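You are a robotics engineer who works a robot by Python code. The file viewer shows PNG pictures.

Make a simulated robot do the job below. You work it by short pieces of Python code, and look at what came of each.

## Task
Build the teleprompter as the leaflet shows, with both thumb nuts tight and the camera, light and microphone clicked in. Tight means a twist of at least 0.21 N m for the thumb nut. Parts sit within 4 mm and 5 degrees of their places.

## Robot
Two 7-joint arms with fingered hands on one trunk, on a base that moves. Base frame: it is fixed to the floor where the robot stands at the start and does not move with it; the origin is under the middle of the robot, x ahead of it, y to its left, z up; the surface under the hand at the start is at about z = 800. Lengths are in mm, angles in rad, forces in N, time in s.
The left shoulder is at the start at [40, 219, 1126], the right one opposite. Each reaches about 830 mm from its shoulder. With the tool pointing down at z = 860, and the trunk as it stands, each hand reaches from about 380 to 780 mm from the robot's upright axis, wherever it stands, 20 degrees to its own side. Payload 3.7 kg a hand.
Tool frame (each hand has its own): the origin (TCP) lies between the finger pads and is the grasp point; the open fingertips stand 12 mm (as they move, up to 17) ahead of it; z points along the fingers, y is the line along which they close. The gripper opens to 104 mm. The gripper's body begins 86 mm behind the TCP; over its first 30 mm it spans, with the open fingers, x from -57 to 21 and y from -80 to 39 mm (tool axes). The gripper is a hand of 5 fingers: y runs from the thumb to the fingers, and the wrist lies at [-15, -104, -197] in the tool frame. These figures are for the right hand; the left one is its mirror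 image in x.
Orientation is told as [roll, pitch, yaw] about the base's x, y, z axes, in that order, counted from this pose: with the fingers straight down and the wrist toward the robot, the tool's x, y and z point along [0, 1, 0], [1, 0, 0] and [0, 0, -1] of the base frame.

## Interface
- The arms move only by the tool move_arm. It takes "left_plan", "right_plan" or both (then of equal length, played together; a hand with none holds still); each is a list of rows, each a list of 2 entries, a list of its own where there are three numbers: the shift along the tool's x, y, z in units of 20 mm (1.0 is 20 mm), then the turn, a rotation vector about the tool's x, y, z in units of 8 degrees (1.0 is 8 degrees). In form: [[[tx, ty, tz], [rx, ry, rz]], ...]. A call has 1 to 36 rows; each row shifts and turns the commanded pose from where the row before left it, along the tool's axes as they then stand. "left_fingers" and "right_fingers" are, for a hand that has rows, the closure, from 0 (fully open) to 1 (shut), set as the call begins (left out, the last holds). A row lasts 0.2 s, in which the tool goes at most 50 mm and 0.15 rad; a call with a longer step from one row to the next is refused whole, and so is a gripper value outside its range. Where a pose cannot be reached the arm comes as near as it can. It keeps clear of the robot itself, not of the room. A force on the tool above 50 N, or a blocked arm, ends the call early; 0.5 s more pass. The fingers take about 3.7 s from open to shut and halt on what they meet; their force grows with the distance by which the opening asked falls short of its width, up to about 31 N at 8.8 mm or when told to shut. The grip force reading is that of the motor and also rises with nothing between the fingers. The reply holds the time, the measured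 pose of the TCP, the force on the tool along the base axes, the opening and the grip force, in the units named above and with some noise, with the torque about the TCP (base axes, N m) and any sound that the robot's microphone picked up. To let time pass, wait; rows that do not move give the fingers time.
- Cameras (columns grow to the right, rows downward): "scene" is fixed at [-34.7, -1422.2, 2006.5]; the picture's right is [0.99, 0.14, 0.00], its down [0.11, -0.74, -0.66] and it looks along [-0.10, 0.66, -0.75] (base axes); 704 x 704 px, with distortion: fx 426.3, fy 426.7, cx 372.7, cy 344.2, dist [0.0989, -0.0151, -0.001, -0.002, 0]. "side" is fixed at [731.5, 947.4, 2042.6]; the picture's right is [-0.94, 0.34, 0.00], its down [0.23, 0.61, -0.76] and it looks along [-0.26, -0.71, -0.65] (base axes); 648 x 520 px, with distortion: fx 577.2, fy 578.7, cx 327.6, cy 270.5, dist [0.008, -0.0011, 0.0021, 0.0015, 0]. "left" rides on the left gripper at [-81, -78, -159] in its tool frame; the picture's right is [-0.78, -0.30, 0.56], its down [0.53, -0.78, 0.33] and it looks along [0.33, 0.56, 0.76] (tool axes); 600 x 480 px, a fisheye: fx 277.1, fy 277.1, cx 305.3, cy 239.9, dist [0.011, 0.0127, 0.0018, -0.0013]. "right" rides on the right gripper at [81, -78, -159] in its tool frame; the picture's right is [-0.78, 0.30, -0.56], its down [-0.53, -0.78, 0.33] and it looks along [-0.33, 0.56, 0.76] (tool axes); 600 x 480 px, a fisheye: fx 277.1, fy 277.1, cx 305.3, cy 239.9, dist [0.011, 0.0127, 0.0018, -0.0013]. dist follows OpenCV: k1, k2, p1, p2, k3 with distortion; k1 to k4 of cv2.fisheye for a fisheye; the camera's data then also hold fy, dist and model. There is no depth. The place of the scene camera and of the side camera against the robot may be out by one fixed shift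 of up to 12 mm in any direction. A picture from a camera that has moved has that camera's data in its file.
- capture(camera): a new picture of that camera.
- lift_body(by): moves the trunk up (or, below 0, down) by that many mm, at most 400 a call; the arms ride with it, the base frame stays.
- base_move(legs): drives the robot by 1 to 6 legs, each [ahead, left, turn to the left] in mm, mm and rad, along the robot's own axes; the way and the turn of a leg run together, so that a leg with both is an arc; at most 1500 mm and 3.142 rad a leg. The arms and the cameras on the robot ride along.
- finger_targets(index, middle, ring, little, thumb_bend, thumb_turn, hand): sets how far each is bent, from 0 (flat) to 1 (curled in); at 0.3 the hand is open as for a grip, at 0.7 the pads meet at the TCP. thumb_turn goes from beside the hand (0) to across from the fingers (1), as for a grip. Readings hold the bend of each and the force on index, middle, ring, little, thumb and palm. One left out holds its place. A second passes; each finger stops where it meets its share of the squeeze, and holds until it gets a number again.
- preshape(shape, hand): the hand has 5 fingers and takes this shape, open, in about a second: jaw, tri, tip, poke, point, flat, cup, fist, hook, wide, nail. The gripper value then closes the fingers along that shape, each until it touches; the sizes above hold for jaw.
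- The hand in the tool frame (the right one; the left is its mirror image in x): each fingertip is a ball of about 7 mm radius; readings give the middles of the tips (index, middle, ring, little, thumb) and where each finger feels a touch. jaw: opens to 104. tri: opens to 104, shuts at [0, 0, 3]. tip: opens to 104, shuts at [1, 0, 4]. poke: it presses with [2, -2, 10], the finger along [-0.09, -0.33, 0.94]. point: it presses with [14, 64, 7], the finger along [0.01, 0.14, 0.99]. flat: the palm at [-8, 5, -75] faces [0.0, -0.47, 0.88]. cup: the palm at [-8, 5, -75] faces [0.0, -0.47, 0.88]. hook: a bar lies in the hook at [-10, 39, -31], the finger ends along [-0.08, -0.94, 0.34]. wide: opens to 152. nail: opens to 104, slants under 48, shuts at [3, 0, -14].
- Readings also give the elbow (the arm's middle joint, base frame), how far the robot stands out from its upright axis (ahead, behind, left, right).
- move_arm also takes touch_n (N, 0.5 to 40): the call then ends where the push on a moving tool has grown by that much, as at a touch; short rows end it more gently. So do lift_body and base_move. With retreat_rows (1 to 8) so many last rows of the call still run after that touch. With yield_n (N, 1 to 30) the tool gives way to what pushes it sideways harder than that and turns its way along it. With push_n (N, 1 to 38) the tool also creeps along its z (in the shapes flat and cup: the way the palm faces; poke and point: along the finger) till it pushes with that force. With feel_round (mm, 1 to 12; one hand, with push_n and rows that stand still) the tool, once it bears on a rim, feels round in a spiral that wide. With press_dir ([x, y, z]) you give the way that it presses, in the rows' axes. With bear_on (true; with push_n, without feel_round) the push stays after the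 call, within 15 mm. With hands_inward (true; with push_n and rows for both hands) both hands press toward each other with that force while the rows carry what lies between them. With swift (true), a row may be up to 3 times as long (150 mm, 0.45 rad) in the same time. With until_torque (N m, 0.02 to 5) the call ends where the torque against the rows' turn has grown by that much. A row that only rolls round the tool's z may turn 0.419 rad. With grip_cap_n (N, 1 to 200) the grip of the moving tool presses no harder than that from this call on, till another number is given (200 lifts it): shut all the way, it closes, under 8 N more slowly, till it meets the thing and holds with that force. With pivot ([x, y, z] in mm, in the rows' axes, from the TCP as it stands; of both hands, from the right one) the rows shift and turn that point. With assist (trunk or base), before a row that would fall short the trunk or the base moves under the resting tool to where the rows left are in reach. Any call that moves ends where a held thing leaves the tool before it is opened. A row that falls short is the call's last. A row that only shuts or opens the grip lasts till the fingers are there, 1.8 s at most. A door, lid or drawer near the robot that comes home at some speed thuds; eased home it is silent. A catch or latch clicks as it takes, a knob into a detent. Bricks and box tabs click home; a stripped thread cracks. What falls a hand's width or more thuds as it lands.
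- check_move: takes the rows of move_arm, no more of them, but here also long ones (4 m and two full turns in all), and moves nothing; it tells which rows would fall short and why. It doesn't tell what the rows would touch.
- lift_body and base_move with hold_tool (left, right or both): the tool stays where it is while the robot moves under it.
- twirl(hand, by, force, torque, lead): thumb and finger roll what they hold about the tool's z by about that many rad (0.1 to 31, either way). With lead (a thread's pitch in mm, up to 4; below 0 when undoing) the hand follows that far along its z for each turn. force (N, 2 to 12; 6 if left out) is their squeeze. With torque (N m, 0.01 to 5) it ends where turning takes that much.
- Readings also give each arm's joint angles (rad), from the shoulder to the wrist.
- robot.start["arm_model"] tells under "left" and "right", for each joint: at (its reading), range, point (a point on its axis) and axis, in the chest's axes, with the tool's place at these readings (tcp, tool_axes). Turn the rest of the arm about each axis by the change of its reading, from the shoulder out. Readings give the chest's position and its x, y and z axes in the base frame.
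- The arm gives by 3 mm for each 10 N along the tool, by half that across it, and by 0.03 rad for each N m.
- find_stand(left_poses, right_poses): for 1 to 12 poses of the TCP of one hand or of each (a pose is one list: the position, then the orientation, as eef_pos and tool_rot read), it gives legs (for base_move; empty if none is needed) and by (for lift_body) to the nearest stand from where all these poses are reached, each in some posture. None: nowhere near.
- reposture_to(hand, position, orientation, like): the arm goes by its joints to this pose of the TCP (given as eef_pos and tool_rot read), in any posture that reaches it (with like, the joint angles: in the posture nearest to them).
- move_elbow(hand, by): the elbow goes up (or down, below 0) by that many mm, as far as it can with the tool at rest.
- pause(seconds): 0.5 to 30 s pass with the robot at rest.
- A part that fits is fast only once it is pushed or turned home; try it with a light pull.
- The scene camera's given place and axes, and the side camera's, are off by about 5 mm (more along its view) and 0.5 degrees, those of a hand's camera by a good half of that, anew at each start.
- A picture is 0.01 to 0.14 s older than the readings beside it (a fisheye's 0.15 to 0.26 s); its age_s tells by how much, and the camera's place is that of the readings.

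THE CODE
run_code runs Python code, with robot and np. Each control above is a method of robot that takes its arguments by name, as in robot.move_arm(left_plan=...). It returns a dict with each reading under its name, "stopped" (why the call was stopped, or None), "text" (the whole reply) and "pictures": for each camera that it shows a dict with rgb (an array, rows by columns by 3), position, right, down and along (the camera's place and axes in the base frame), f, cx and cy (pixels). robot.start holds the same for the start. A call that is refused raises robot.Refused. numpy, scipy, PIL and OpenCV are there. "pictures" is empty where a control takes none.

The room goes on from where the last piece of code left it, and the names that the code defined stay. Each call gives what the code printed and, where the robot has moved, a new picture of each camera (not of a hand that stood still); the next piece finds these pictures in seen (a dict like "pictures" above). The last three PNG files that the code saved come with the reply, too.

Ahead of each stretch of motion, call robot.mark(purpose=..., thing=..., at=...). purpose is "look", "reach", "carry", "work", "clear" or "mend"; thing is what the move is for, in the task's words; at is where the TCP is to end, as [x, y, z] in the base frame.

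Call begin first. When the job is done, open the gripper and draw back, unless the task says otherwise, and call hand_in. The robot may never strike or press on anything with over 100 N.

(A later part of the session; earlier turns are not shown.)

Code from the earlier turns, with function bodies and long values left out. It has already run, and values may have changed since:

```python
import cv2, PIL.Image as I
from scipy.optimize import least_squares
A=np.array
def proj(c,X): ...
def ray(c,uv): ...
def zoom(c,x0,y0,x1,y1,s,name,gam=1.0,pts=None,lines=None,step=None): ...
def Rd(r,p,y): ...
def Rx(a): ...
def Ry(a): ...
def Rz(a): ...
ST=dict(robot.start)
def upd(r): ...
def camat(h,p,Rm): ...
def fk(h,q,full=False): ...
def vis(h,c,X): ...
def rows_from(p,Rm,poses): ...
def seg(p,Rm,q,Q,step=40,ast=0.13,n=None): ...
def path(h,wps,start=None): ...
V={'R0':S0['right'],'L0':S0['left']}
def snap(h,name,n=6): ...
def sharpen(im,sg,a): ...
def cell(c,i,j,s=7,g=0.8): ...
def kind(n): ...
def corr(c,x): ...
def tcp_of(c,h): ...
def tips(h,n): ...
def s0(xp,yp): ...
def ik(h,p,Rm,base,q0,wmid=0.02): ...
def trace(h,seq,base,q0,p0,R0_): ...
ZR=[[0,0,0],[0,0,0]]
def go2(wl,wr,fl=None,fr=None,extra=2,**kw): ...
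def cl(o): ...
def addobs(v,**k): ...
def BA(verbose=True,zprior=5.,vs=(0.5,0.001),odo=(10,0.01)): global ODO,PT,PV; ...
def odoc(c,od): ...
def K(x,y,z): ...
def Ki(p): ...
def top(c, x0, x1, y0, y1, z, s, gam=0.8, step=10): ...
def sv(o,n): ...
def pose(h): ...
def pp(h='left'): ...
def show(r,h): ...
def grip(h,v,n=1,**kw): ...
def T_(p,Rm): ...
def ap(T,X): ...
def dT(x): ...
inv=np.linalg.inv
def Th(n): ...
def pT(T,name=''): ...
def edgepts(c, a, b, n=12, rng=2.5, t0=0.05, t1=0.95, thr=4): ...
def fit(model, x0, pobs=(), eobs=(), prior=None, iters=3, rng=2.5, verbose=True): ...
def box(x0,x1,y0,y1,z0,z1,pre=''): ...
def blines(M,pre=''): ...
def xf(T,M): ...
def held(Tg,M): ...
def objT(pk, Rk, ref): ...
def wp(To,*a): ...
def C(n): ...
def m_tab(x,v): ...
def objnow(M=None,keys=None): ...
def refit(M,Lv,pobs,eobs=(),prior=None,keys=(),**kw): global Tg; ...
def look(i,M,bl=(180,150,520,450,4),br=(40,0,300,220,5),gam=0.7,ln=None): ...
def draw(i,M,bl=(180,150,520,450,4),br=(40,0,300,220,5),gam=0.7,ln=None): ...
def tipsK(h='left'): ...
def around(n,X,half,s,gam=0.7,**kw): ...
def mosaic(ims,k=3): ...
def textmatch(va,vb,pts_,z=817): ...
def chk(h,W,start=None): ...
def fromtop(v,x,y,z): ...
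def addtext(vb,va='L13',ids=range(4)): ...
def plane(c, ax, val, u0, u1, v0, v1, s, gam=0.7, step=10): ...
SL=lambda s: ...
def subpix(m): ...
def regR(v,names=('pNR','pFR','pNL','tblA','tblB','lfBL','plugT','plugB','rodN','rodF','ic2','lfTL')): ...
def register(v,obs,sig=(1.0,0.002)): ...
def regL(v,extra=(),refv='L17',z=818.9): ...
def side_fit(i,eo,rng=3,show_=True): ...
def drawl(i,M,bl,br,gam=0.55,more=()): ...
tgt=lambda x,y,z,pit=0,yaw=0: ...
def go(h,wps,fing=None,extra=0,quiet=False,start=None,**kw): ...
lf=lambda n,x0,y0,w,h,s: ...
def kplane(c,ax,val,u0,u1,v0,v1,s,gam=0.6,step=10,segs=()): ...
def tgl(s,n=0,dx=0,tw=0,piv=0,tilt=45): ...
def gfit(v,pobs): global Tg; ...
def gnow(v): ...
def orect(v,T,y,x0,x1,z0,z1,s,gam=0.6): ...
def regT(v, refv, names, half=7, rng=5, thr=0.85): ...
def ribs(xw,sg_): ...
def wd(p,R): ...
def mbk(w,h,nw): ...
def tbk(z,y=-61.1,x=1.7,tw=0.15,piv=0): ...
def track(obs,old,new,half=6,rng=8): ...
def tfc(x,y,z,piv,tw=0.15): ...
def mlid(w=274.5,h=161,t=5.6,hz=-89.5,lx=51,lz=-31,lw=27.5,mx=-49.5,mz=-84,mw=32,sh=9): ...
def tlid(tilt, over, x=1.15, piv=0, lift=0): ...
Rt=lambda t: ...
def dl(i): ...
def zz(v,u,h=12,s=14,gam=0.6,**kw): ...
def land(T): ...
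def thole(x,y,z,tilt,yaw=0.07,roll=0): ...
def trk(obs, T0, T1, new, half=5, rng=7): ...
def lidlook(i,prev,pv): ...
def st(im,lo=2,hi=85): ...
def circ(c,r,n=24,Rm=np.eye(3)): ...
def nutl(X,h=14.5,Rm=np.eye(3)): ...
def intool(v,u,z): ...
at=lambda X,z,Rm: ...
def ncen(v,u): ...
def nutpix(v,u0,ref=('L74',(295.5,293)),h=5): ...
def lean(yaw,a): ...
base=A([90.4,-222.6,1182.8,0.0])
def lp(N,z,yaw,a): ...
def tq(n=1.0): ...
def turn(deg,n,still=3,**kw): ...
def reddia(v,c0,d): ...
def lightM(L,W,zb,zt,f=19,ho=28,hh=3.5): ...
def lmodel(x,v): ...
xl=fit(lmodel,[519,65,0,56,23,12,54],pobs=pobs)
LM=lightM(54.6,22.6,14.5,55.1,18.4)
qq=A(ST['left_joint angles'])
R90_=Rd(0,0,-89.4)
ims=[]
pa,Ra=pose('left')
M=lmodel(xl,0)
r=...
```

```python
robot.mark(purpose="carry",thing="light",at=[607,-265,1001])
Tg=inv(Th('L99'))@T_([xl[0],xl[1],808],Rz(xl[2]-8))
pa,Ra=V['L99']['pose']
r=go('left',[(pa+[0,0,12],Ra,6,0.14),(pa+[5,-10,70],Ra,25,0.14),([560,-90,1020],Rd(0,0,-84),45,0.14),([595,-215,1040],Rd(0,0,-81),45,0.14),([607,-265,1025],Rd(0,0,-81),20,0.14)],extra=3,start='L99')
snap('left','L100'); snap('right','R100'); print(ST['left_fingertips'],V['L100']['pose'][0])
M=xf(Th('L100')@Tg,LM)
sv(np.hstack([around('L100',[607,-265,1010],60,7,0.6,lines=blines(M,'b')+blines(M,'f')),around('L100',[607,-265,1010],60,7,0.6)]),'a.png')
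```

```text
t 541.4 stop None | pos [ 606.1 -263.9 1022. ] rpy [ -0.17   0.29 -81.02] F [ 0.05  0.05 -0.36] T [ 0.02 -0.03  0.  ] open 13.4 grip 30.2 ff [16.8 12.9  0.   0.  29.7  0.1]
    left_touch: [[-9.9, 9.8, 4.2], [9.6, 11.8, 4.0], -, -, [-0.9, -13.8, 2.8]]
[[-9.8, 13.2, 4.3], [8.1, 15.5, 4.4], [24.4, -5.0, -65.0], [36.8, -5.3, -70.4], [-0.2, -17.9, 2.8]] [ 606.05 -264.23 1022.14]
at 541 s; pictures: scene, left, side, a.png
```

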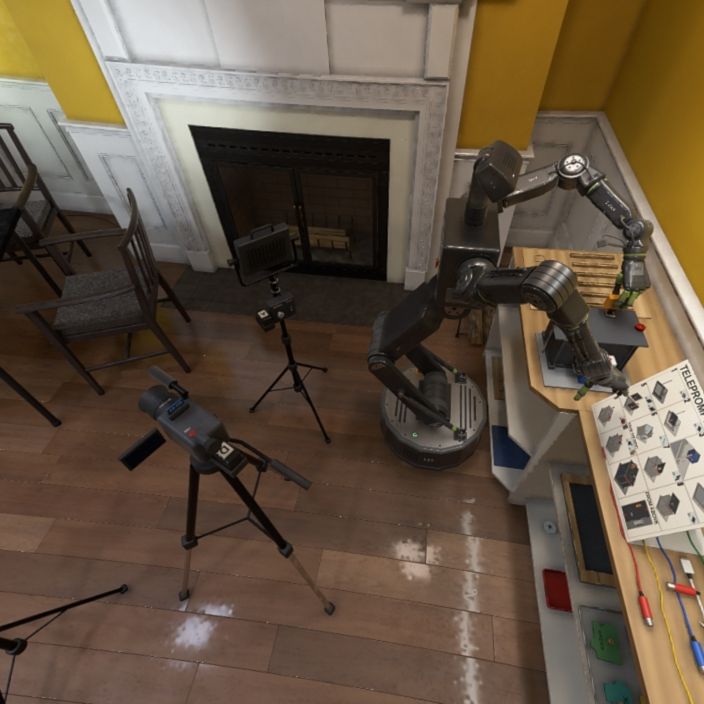

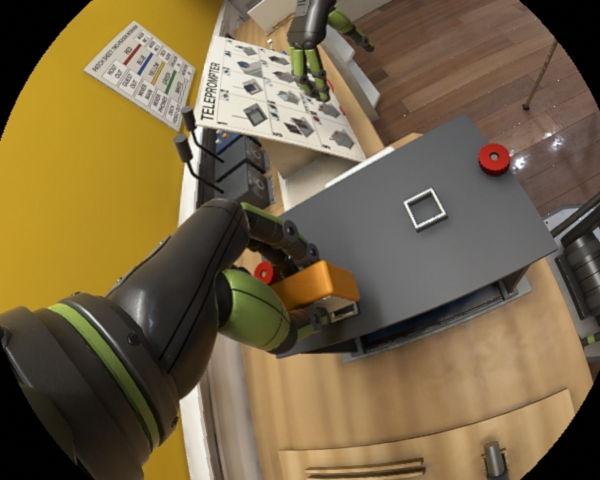

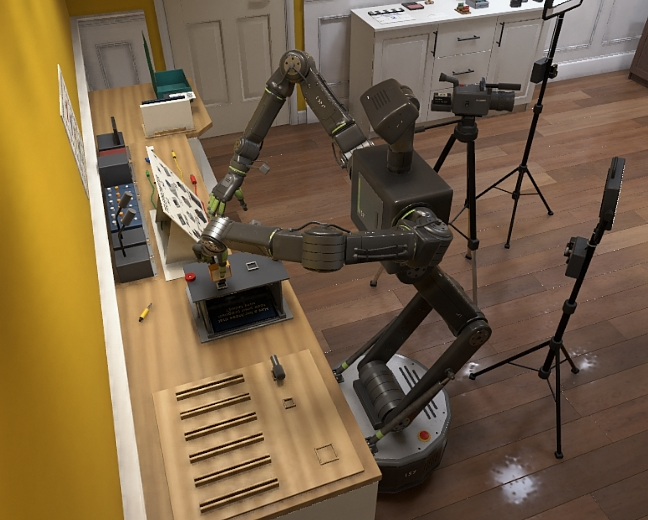

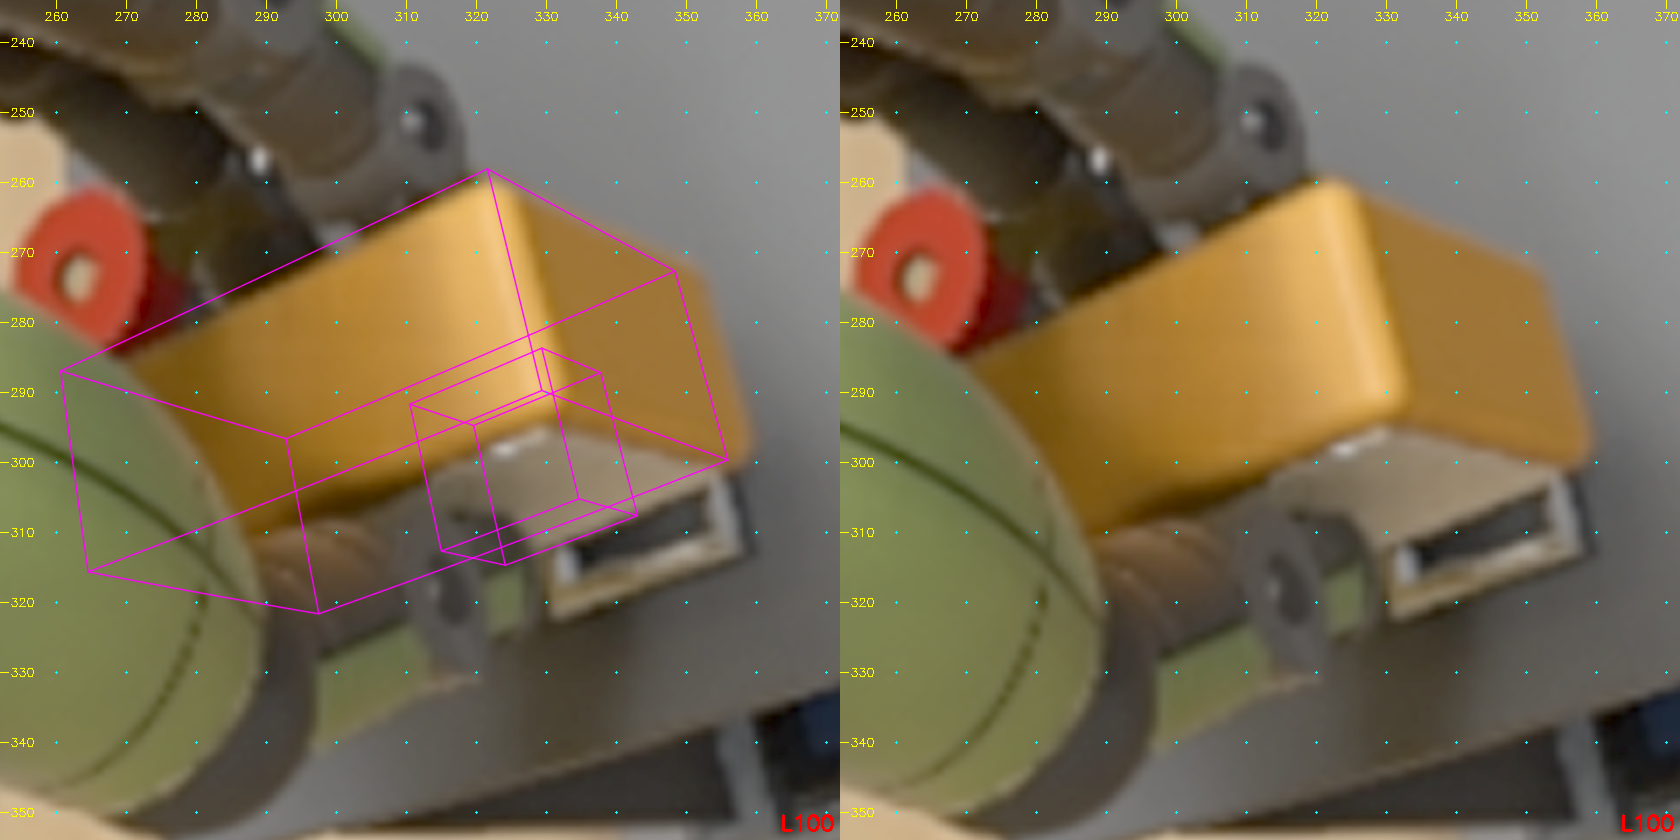

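```python
from scipy.spatial import ConvexHull
def sph(n=120):
    i=np.arange(n)+.5; z=1-2*i/n; t=np.pi*(1+5**.5)*i; return np.c_[np.sqrt(1-z*z)*np.cos(t),np.sqrt(1-z*z)*np.sin(t),z]
def segdist(o,D,a,b):
    # distance of rays (o,D[n]) to segment ab
    ts=np.linspace(0,1,1)[:,None]
    pa_=(a-o)[None]-((a-o)@D.T)[:,None]*D; e=(b-a)[None]-((b-a)@D.T)[:,None]*D
    t=np.clip(-(pa_*e).sum(1)/np.maximum((e*e).sum(1),1e-9),0,1); return np.linalg.norm(pa_+t[:,None]*e,axis=1)
def hull_edges(o,P):
    m=(P.mean(0)-o); m/=np.linalg.norm(m); u=np.cross(m,[.3,.5,.81]); u/=np.linalg.norm(u); w=np.cross(m,u); Q=P-o; xy=np.c_[Q@u,Q@w]/(Q@m)[:,None]; h=ConvexHull(xy).vertices; return [(P[i],P[j]) for i,j in zip(h,np.roll(h,-1))]
def sildist(o,D,P,r):
    E=hull_edges(o,P); d=np.min([segdist(o,D,a,b) for a,b in E],0); cen=P.mean(0)
    ins=np.ones(len(D),bool)
    for a,b in E:
        n=np.cross(a-o,b-o); ins&=(D@n)*((cen-o)@n)>0
    return np.where(ins,-d,d)-r
def silpts(v,P,r,rng=4,keep=None,n=10,thr=6):
    c=C(v); o=c['position']; im=c['rgb'].astype(np.float32); out=[]; cen=P.mean(0)
    for a,b in hull_edges(o,P):
        nn=np.cross(a-o,b-o); nn/=np.linalg.norm(nn); nn*=-np.sign((cen-o)@nn)
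        ua,ub=proj(c,[a,b]); k=max(2,int(np.linalg.norm(ua-ub)/2.5))
        for t in np.linspace(0.04,0.96,k):
            X=a+(b-a)*t+nn*r; u=proj(c,X)[0]; d=proj(c,X+nn)[0]-u; d/=np.linalg.norm(d)
            if keep and not keep(u,X): continue
            s=np.arange(-rng,rng+.01,.25); U=(u+s[:,None]*d).astype(np.float32)
            g=cv2.remap(im,U[None,:,0].copy(),U[None,:,1].copy(),cv2.INTER_CUBIC)[0]; gr=np.linalg.norm(g[4:]-g[:-4],axis=1); i=gr.argmax()
            if gr[i]>thr and 0<i<len(gr)-1:
                w=np.clip(gr-0.6*gr[i],0,None)*(abs(np.arange(len(gr))-i)<6); out.append(u+d*(s[2:-2]@w/w.sum()))
    return A(out)
def lightP(L,W,zb,zt,r): return A(list(box(-L/2+r,L/2-r,-W/2+r,W/2-r,zb+r,zt-r).values()))
vs=['L12','L14','L44','L66','L67','L82','L84','L98','L19']
T0=T_([xl[0],xl[1],808],Rz(xl[2])); dims=A([55.5,23.5,14,55.6,2.5]); offs=np.zeros((len(vs),3)); yaw=xl[2]
for it in range(3):
    S_={}
    for v,of in zip(vs,offs):
        Tv=T_(A([xl[0],xl[1],808])+of,Rz(yaw))
        def keep(u,X,Tv=Tv,v=v):
            q=ap(inv(Tv),X); camy=ap(inv(Tv),C(v)['position'])[1]
            if q[1]>dims[1]/2-1.2: return False   # next to the pale face
            if v=='L98' and u[0]<338 and u[1]>318: return False
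            if v=='L19' and u[1]>194: return False
            return True
        S_[v]=silpts(v,ap(Tv,lightP(*dims)),dims[4],3 if it==0 else 2,keep)
    def f(x):
        P=lightP(*x[:5]); of=x[6:].reshape(-1,3); rr=[]
        for v,o_ in zip(vs,of):
            c=C(v); rr.append(sildist(c['position'],ray(c,S_[v]),ap(T_(A([xl[0],xl[1],808])+o_,Rz(x[5])),P),x[4])*277/np.linalg.norm(c['position']-[519,64,845]))
        return np.r_[np.concatenate(rr),of.ravel()*0.8,(x[4]-2.5)*1]
    s=least_squares(f,np.r_[dims,yaw,offs.ravel()],loss='soft_l1',f_scale=0.3); dims=s.x[:5]; yaw=s.x[5]; offs=s.x[6:].reshape(-1,3)
    print(dims,yaw,np.median(abs(s.fun)))
print(offs.round(1).tolist())
```

```text
[55.71 23.7  13.38 56.88  2.59] 0.45797261987390464 0.1205269355213151
[55.71 23.7  13.38 56.88  2.59] 0.4579726922264178 0.13600717294530712
[55.71 23.7  13.38 56.88  2.59] 0.4579727645257341 0.1360071729656778
[[-0.6, -0.3, 0.0], [-0.1, -0.2, -0.3], [0.7, 0.4, -0.3], [-0.2, -0.9, 0.5], [-0.1, 0.5, 0.7], [0.6, 0.1, -0.2], [-0.7, 0.5, -0.6], [0.5, -0.7, 0.6], [0.4, 0.1, 0.1]]
at 541 s; pictures: none, as the robot has not moved
```

```python
LD=dims.copy(); LP=lightP(*LD); LM=lightM(LD[0],LD[1],LD[2],LD[3],18.4)
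# diffuser boundary on the +y face from stored views
def onface(v,Tv,u,y):
    c=C(v); o=ap(inv(Tv),c['position']); d=inv(Tv)[:3,:3]@ray(c,u)[0]; return o+d*(y-o[1])/d[1]
T98=T_(A([xl[0],xl[1],808])+offs[7],Rz(yaw)); T19=T_(A([xl[0],xl[1],808])+offs[8],Rz(yaw))
print(onface('L98',T98,(356,296.3),11.85),onface('L98',T98,(371.5,303.5),12.8),onface('L19',T19,(240.5,165),11.85),onface('L19',T19,(261,181),12.5))
def fitlight(v,Tinit,keep,extra=(),pr=(1.0,1.0,1.0,.06,.06,.1),cen=(0,0,36)):
    c=C(v); x=np.zeros(6); Tc=T_(A(cen,float),np.eye(3)); G=lambda x: Tinit@Tc@dT(x)@inv(Tc)
    for it in range(4):
        U=silpts(v,ap(G(x),LP),LD[4],5 if it==0 else 2.5,keep); D=ray(c,U)
        f=lambda x: np.r_[sildist(c['position'],D,ap(G(x),LP),LD[4])*1.4*0.6,np.concatenate([(proj(C(w),ap(G(x),A(P)))[0]-u)*0.6 for w,P,u in extra]) if extra else [],x/A(pr)*0.3]
        s=least_squares(f,x,loss='soft_l1',f_scale=0.3,x_scale='jac'); x=s.x
    print('n',len(U),'med',np.median(abs(s.fun)).round(2),'dx',x[:3],np.degrees(x[3:]),'sd',(0.3*np.sqrt(np.diag(inv(s.jac.T@s.jac)))*[1,1,1,57,57,57]).round(2)); return G(x),U
Tg=inv(Th('L99'))@T_(A([xl[0],xl[1],808])+offs[7]*0.7,Rz(yaw-7))
kp=lambda u,X: u[0]>274 and (u[1]<288 or (u[0]>355 and u[1]<302))
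for v in ('L99','L100'):
    Tl,U=fitlight(v,Th(v)@Tg,kp); pT(Tl,v)
print(onface('L100',Tl,(331,294.3),11.85),onface('L100',Tl,(354,301.5),12.8))
M=xf(Tl,LM)
o=around('L100',[607,-265,1010],60,7,0.6,lines=blines(M,'b')+blines(M,'f'))
sv(np.hstack([o,cv2.resize(plane(C('L100'),2,967.7,582,632,-292,-242,14),(840,840))]),'a.png')
sv(plane(C('L100'),2,967.7,482,532,-344,-294,12),'b.png')
```

```text
[-25.9   11.85  54.84] [-25.45  12.8   21.71] [-24.25  11.85  53.04] [-23.04  12.5   16.38]
n 38 med 0.08 dx [-1.13  1.44 -0.74] [-0.21 -1.24  1.03] sd [0.53 0.65 1.26 0.75 0.58 0.52]
L99 [519.38  65.29 807.67] xyz deg [-0.22 -1.24 -5.51]
n 40 med 0.05 dx [-2.59  2.12 -0.84] [-1.04  3.09 -0.81] sd [0.57 0.71 1.42 0.67 0.64 0.47]
L100 [ 601.7  -263.    982.61] xyz deg [-0.69  3.4   0.91]
[-25.62  11.85  52.69] [-25.32  12.8   21.08]
at 541 s; pictures: a.png, b.png
```

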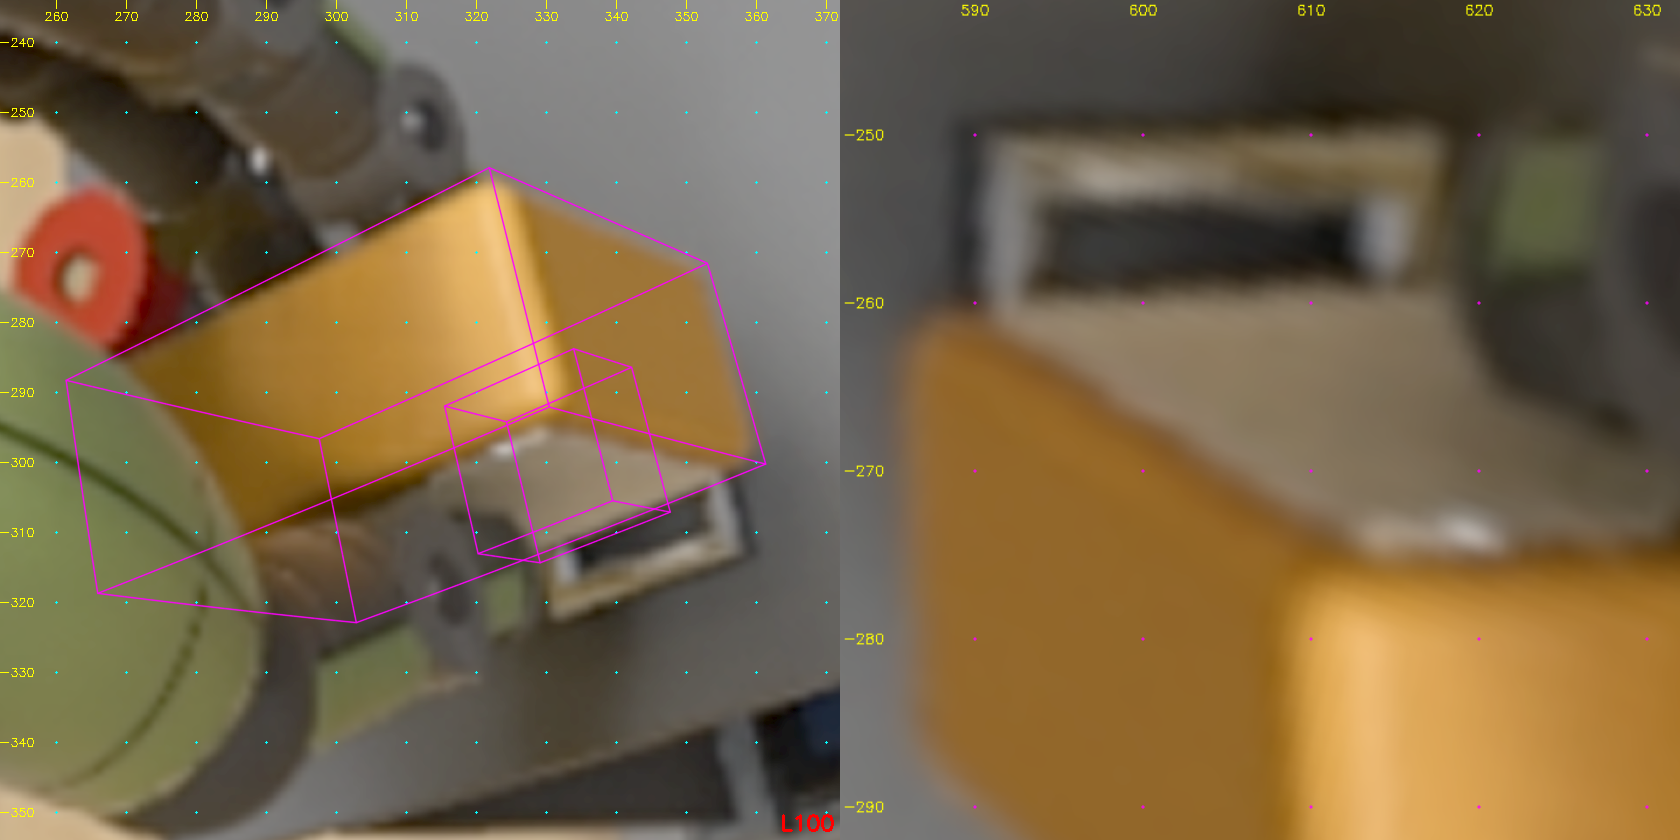

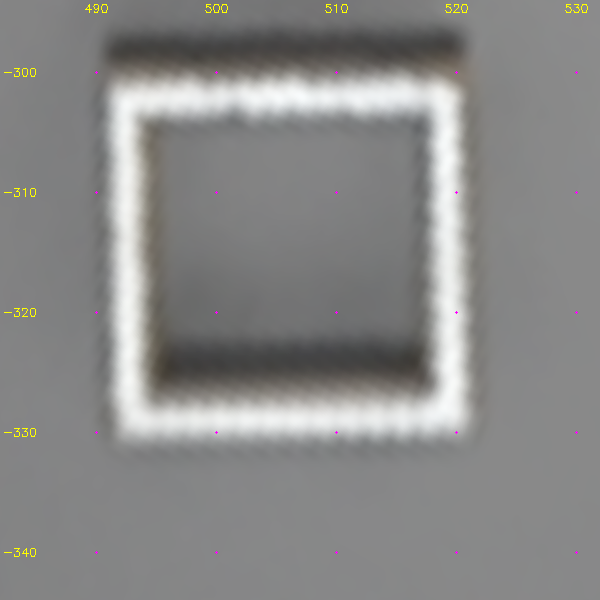

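```python
Tg=inv(Th('L100'))@Tl
SL=A([604.9,-263.5])
r=go('left',[wp(T_([*SL,971.0],Rz(0.4)),4,0.02)],extra=3,start='L100')
snap('left','L101'); snap('right','R101')
Tl,U=fitlight('L101',Th('L101')@Tg,kp); pT(Tl,'L101')
M=xf(Tl,LM)
o=around('L101',[607,-265,995],60,7,0.6,lines=blines(M,'b')+blines(M,'f'))
sv(np.hstack([o,cv2.resize(plane(C('L101'),2,967.7,482,532,-344,-294,14),(840,840))]),'a.png')
sv(np.hstack([zoom(C('R101'),190,-5,240,25,14,None,0.6,lines=blines(M,'f')),zoom(C('R101'),190,-5,240,25,14,None,0.6)]),'b.png')
```

```text
t 542.9 stop None | pos [ 607.8 -266.6 1011. ] rpy [  3.09   0.52 -81.42] F [-0.04  0.16 -0.82] T [-0.01  0.02  0.01] open 12.7 grip 30.8 ff [17.2 14.3  0.1  0.1 31.5  0.1]
    left_touch: [[-11.3, 9.7, 4.2], [7.2, 10.7, 4.6], -, -, [-1.2, -14.4, 3.0]]
n 40 med 0.06 dx [0.22 0.03 0.31] [ 0.46 -0.1   2.65] sd [0.42 0.44 0.87 0.67 0.6  0.51]
L101 [ 607.03 -264.04  972.87] xyz deg [0.52 0.2  3.09]
at 543 s; pictures: scene, left, side, a.png, b.png
```

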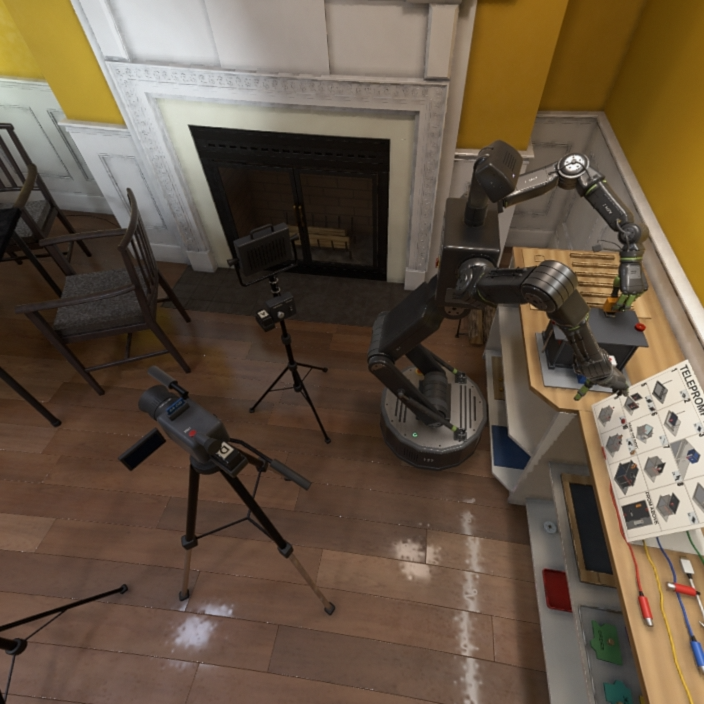

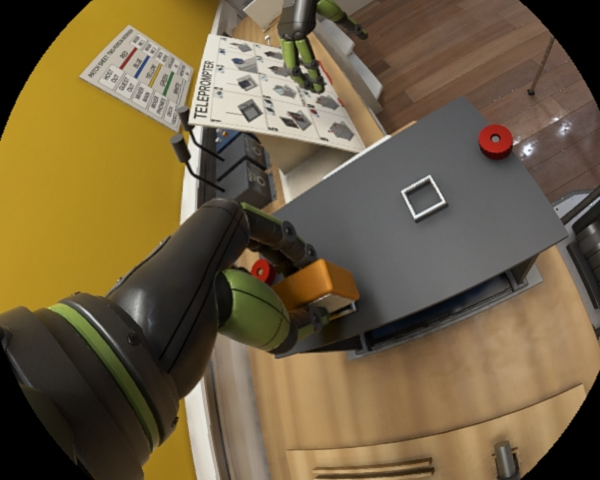

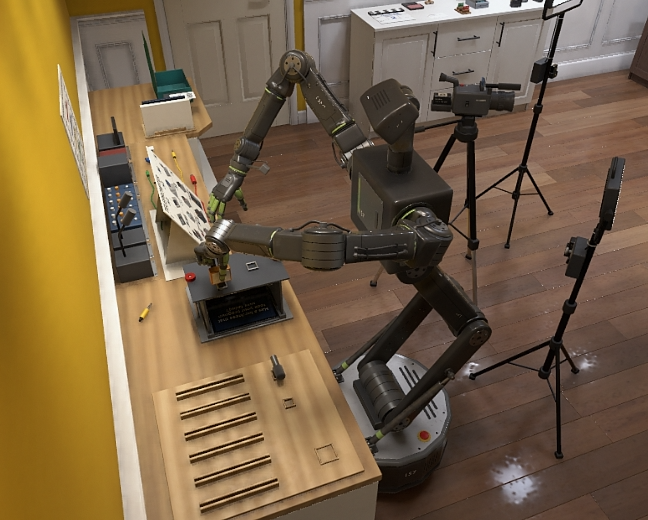

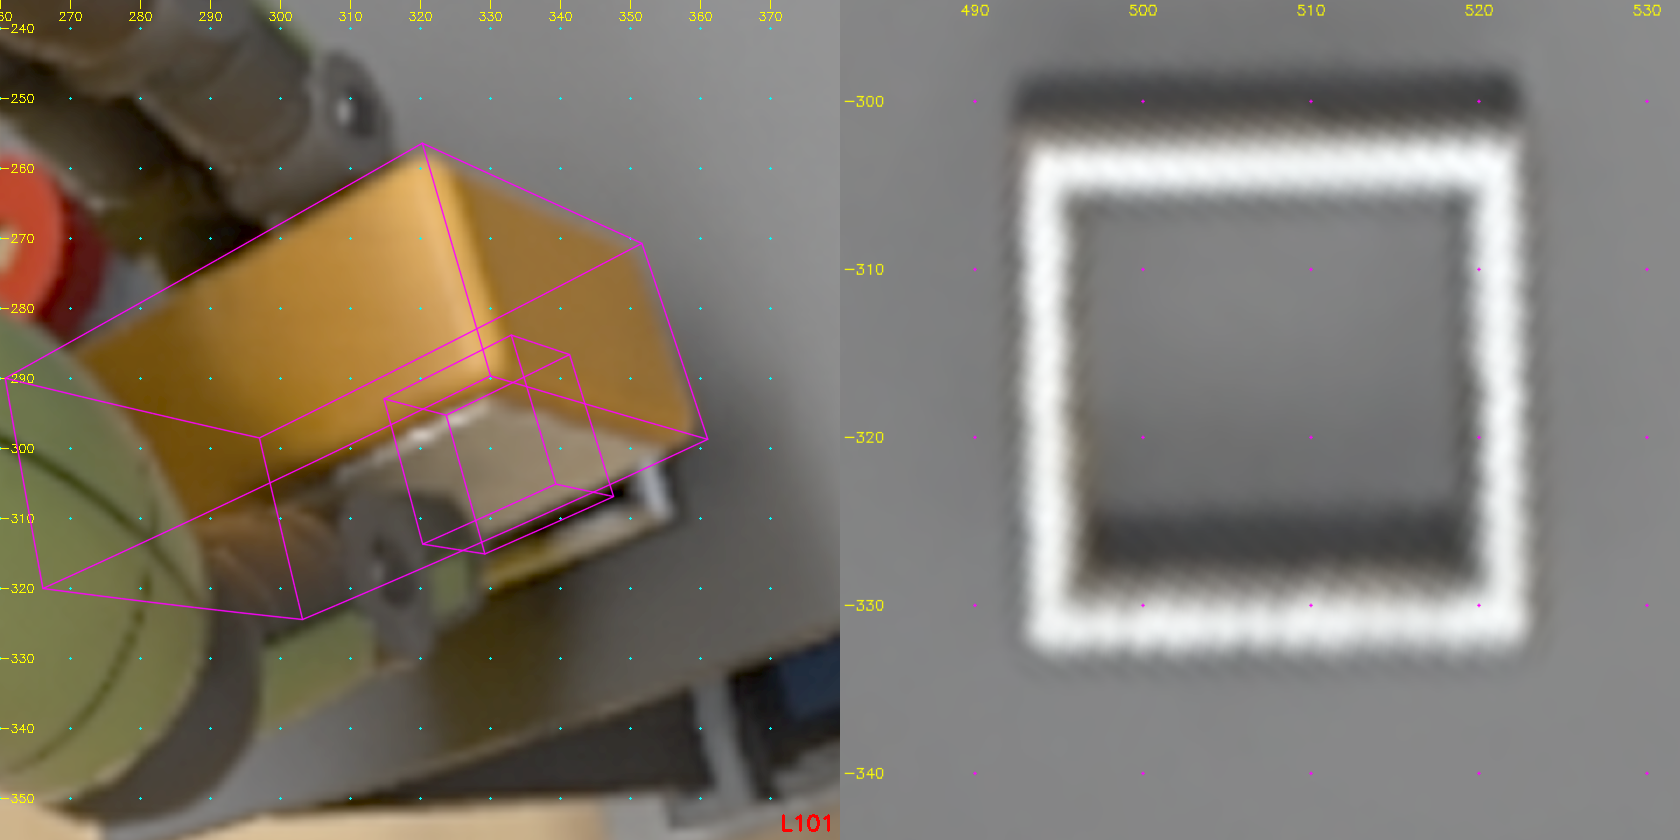

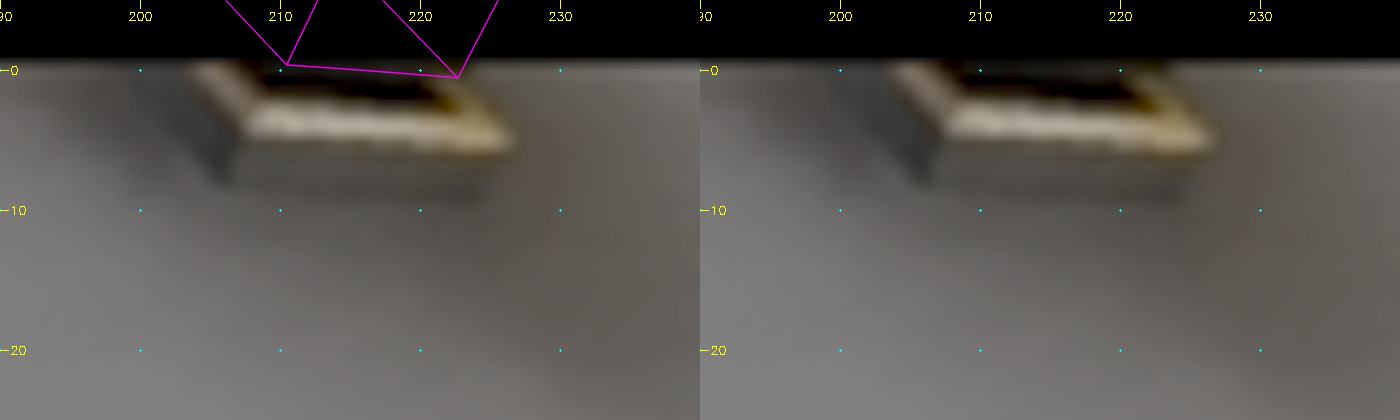

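```python
Tg=inv(Th('L101'))@Tl
SL=A([606.7,-265.3])
r=go('left',[wp(T_([*SL,970.0],Rz(0.8)),1.5,0.02),wp(T_([*SL,960.0],Rz(0.8)),1.0,0.02)],start='L101',touch_n=4)
snap('left','L102'); snap('right','R102')
Tl,U=fitlight('L102',Th('L102')@Tg,kp); pT(Tl,'L102')
M=xf(Tl,LM)
o=around('L102',[607,-265,990],50,7,0.6)
sv(np.hstack([o,cv2.resize(plane(C('L102'),2,967.7,482,532,-344,-294,14),(700,700))]),'a.png')
sv(np.hstack([zoom(C('R102'),190,-5,240,25,14,None,0.6,lines=blines(M,'f')),zoom(C('R102'),190,-5,240,25,14,None,0.6)]),'b.png')
```

```text
t 545.1 stop stopped in row 8 (left hand): the force on the tool changed by as much as was asked; the commanded pose now lies on the row's line, as far along as the tool got | pos [ 608.3 -266.5 1007.3] rpy [  3.27   0.29 -83.88] F [-1.   1.4  0.9] T [ 0.07  0.   -0.02] open 12.9 grip 31.0 ff [16.9 14.   0.   0.  32.4  0. ]
    left_touch: [[-11.0, 9.4, 4.0], [7.2, 11.2, 3.7], -, -, [-1.6, -13.7, 3.2]]
    stopped in row 8 (left hand): the force on the tool changed by as much as was asked; the commanded pose now lies on the row's line, as far along as the tool got
n 40 med 0.04 dx [-0.07  0.16  0.06] [ 0.79 -0.05  0.46] sd [0.38 0.44 0.83 0.68 0.58 0.49]
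L102 [ 607.21 -263.47  966.7 ] xyz deg [ 1.06 -0.14  1.38]
at 545 s; pictures: scene, left, side, a.png, b.png
```

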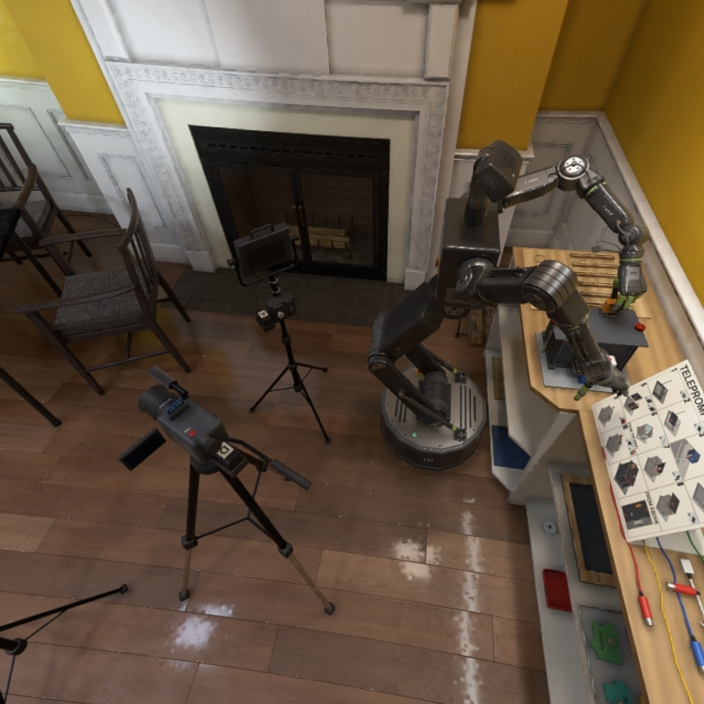

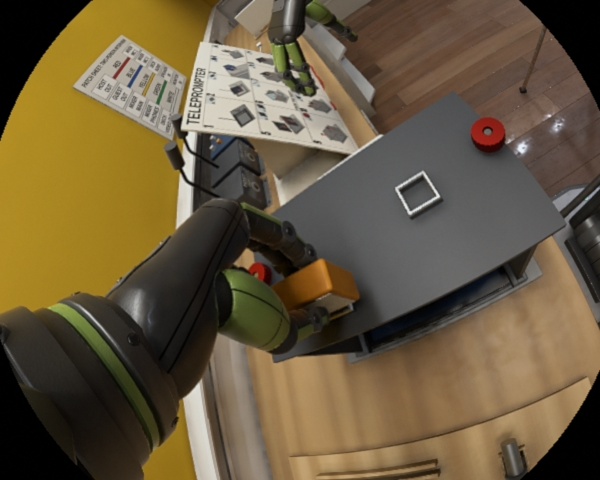

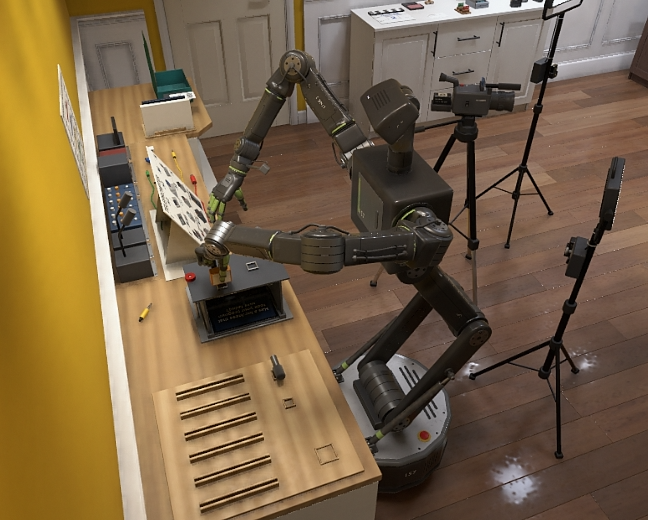

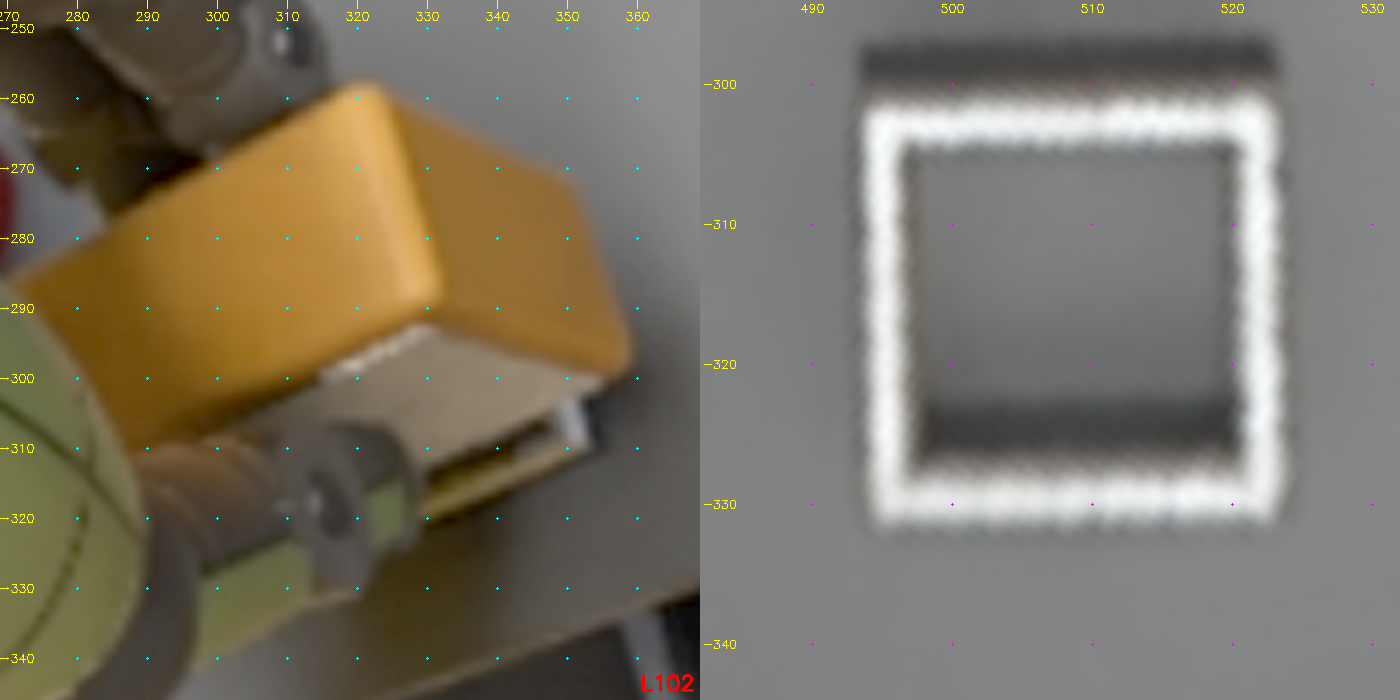

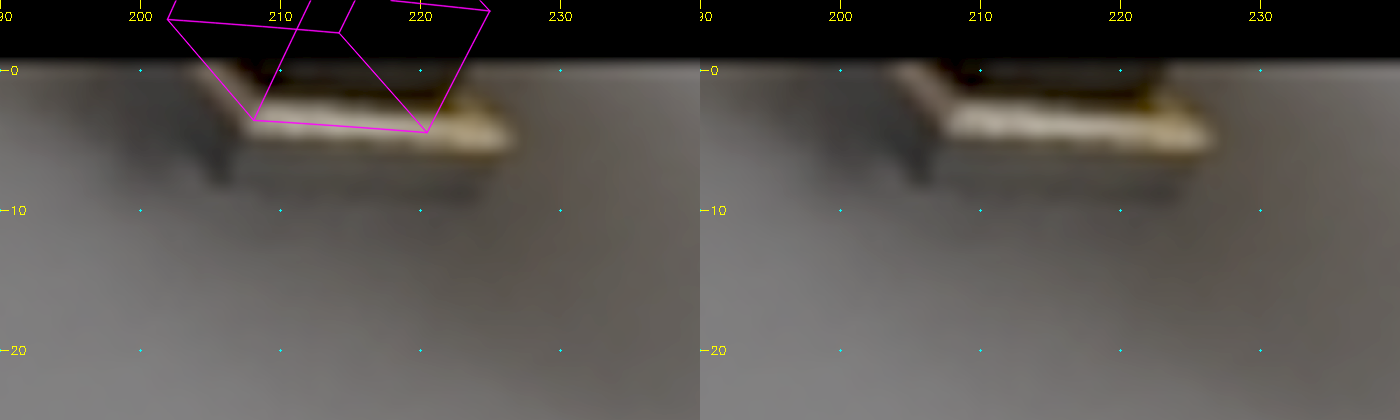

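```python
robot.mark(purpose="work",thing="light",at=[608,-266,1000])
def press(n,rows=6,**kw):
    p,Rm=pose('left'); r=upd(robot.move_arm(left_plan=[ZR]*rows,push_n=n,press_dir=list(map(float,Rm.T@A([0,0,-1.]))),**kw)); show(r,'left'); return r
r=press(9,5)
snap('left','L103'); Tl,U=fitlight('L103',Th('L103')@Tg,kp); pT(Tl,'L103')
if 'heard' not in r['text'] and Tl[2,3]<965.5:
    r=press(18,5)
    snap('left','L103'); Tl,U=fitlight('L103',Th('L103')@Tg,kp); pT(Tl,'L103')
snap('right','R103')
sv(np.hstack([around('L103',[607,-265,990],50,7,0.6),cv2.resize(zoom(C('R103'),190,-15,240,35,14,None,0.6),(700,700))]),'a.png')
```

```text
t 546.3 stop None | pos [ 607.6 -268.3 1004.2] rpy [  3.38   0.29 -83.82] F [-0.67  3.03  5.38] T [ 0.13  0.02 -0.05] open 13.3 grip 31.3 ff [17.2 13.1  0.   0.  33.6  0. ]
    left_touch: [[-10.9, 8.7, 4.4], [7.0, 11.4, 3.6], -, -, [-2.1, -14.1, 2.7]]
n 41 med 0.06 dx [-0.34  0.04  0.02] [ 1.52 -0.19  0.59] sd [0.37 0.42 0.82 0.63 0.59 0.5 ]
L103 [ 606.46 -264.26  966.45] xyz deg [ 1.82 -0.41  1.43]
at 546 s; pictures: scene, side, a.png
```

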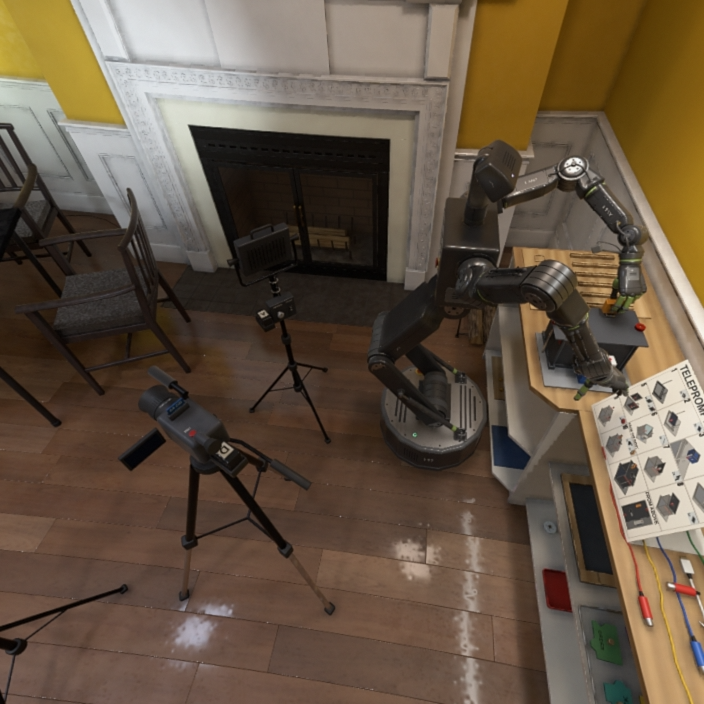

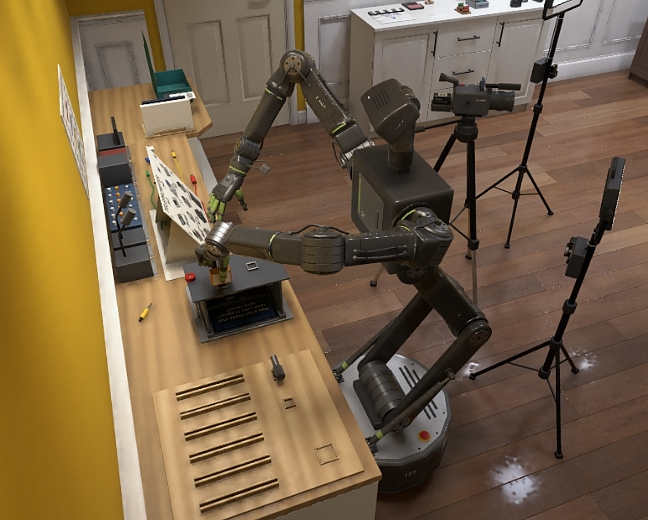

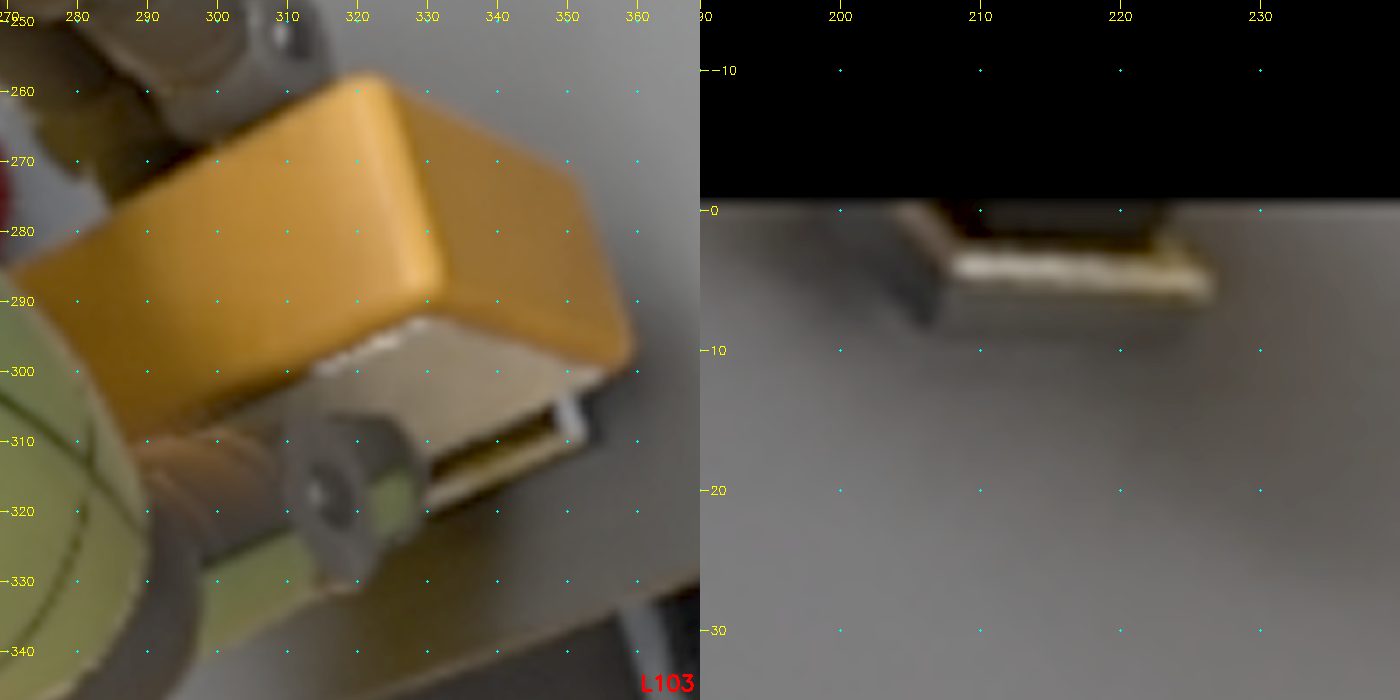

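```python
def slide(d,n,push,still=3,**kw):
    p,Rm=pose('left'); rows=[[list(map(float,Rm.T@A(d,float)/n/20)),[0,0,0]]]*n+[ZR]*still
    r=upd(robot.move_arm(left_plan=rows,push_n=push,press_dir=list(map(float,Rm.T@A([0,0,-1.]))),**kw)); show(r,'left'); return r
r=slide([-0.3,1.6,0],3,10,4)
snap('left','L104'); Tl,U=fitlight('L104',Th('L104')@Tg,kp); pT(Tl,'L104')
snap('right','R104')
sv(np.hstack([around('L104',[607,-265,990],50,7,0.6),cv2.resize(zoom(C('R104'),190,-15,240,35,14,None,0.6),(700,700))]),'a.png')
```

```text
t 547.9 stop None | pos [ 608.3 -266.8 1003.4] rpy [  3.32   0.11 -83.77] F [-1.72  1.68  8.89] T [ 0.11  0.04 -0.01] open 13.5 grip 31.3 ff [18.8 12.8  0.1  0.  33.4  0. ]
    left_touch: [[-10.8, 10.2, 4.1], [8.5, 11.3, 4.0], -, -, [-1.8, -14.1, 3.4]]
n 39 med 0.06 dx [-0.05 -0.17  0.2 ] [ 1.15 -0.3   1.31] sd [0.39 0.45 0.84 0.73 0.59 0.53]
L104 [ 605.38 -263.5   965.02] xyz deg [ 1.26 -0.41  2.21]
at 548 s; pictures: scene, side, a.png
```

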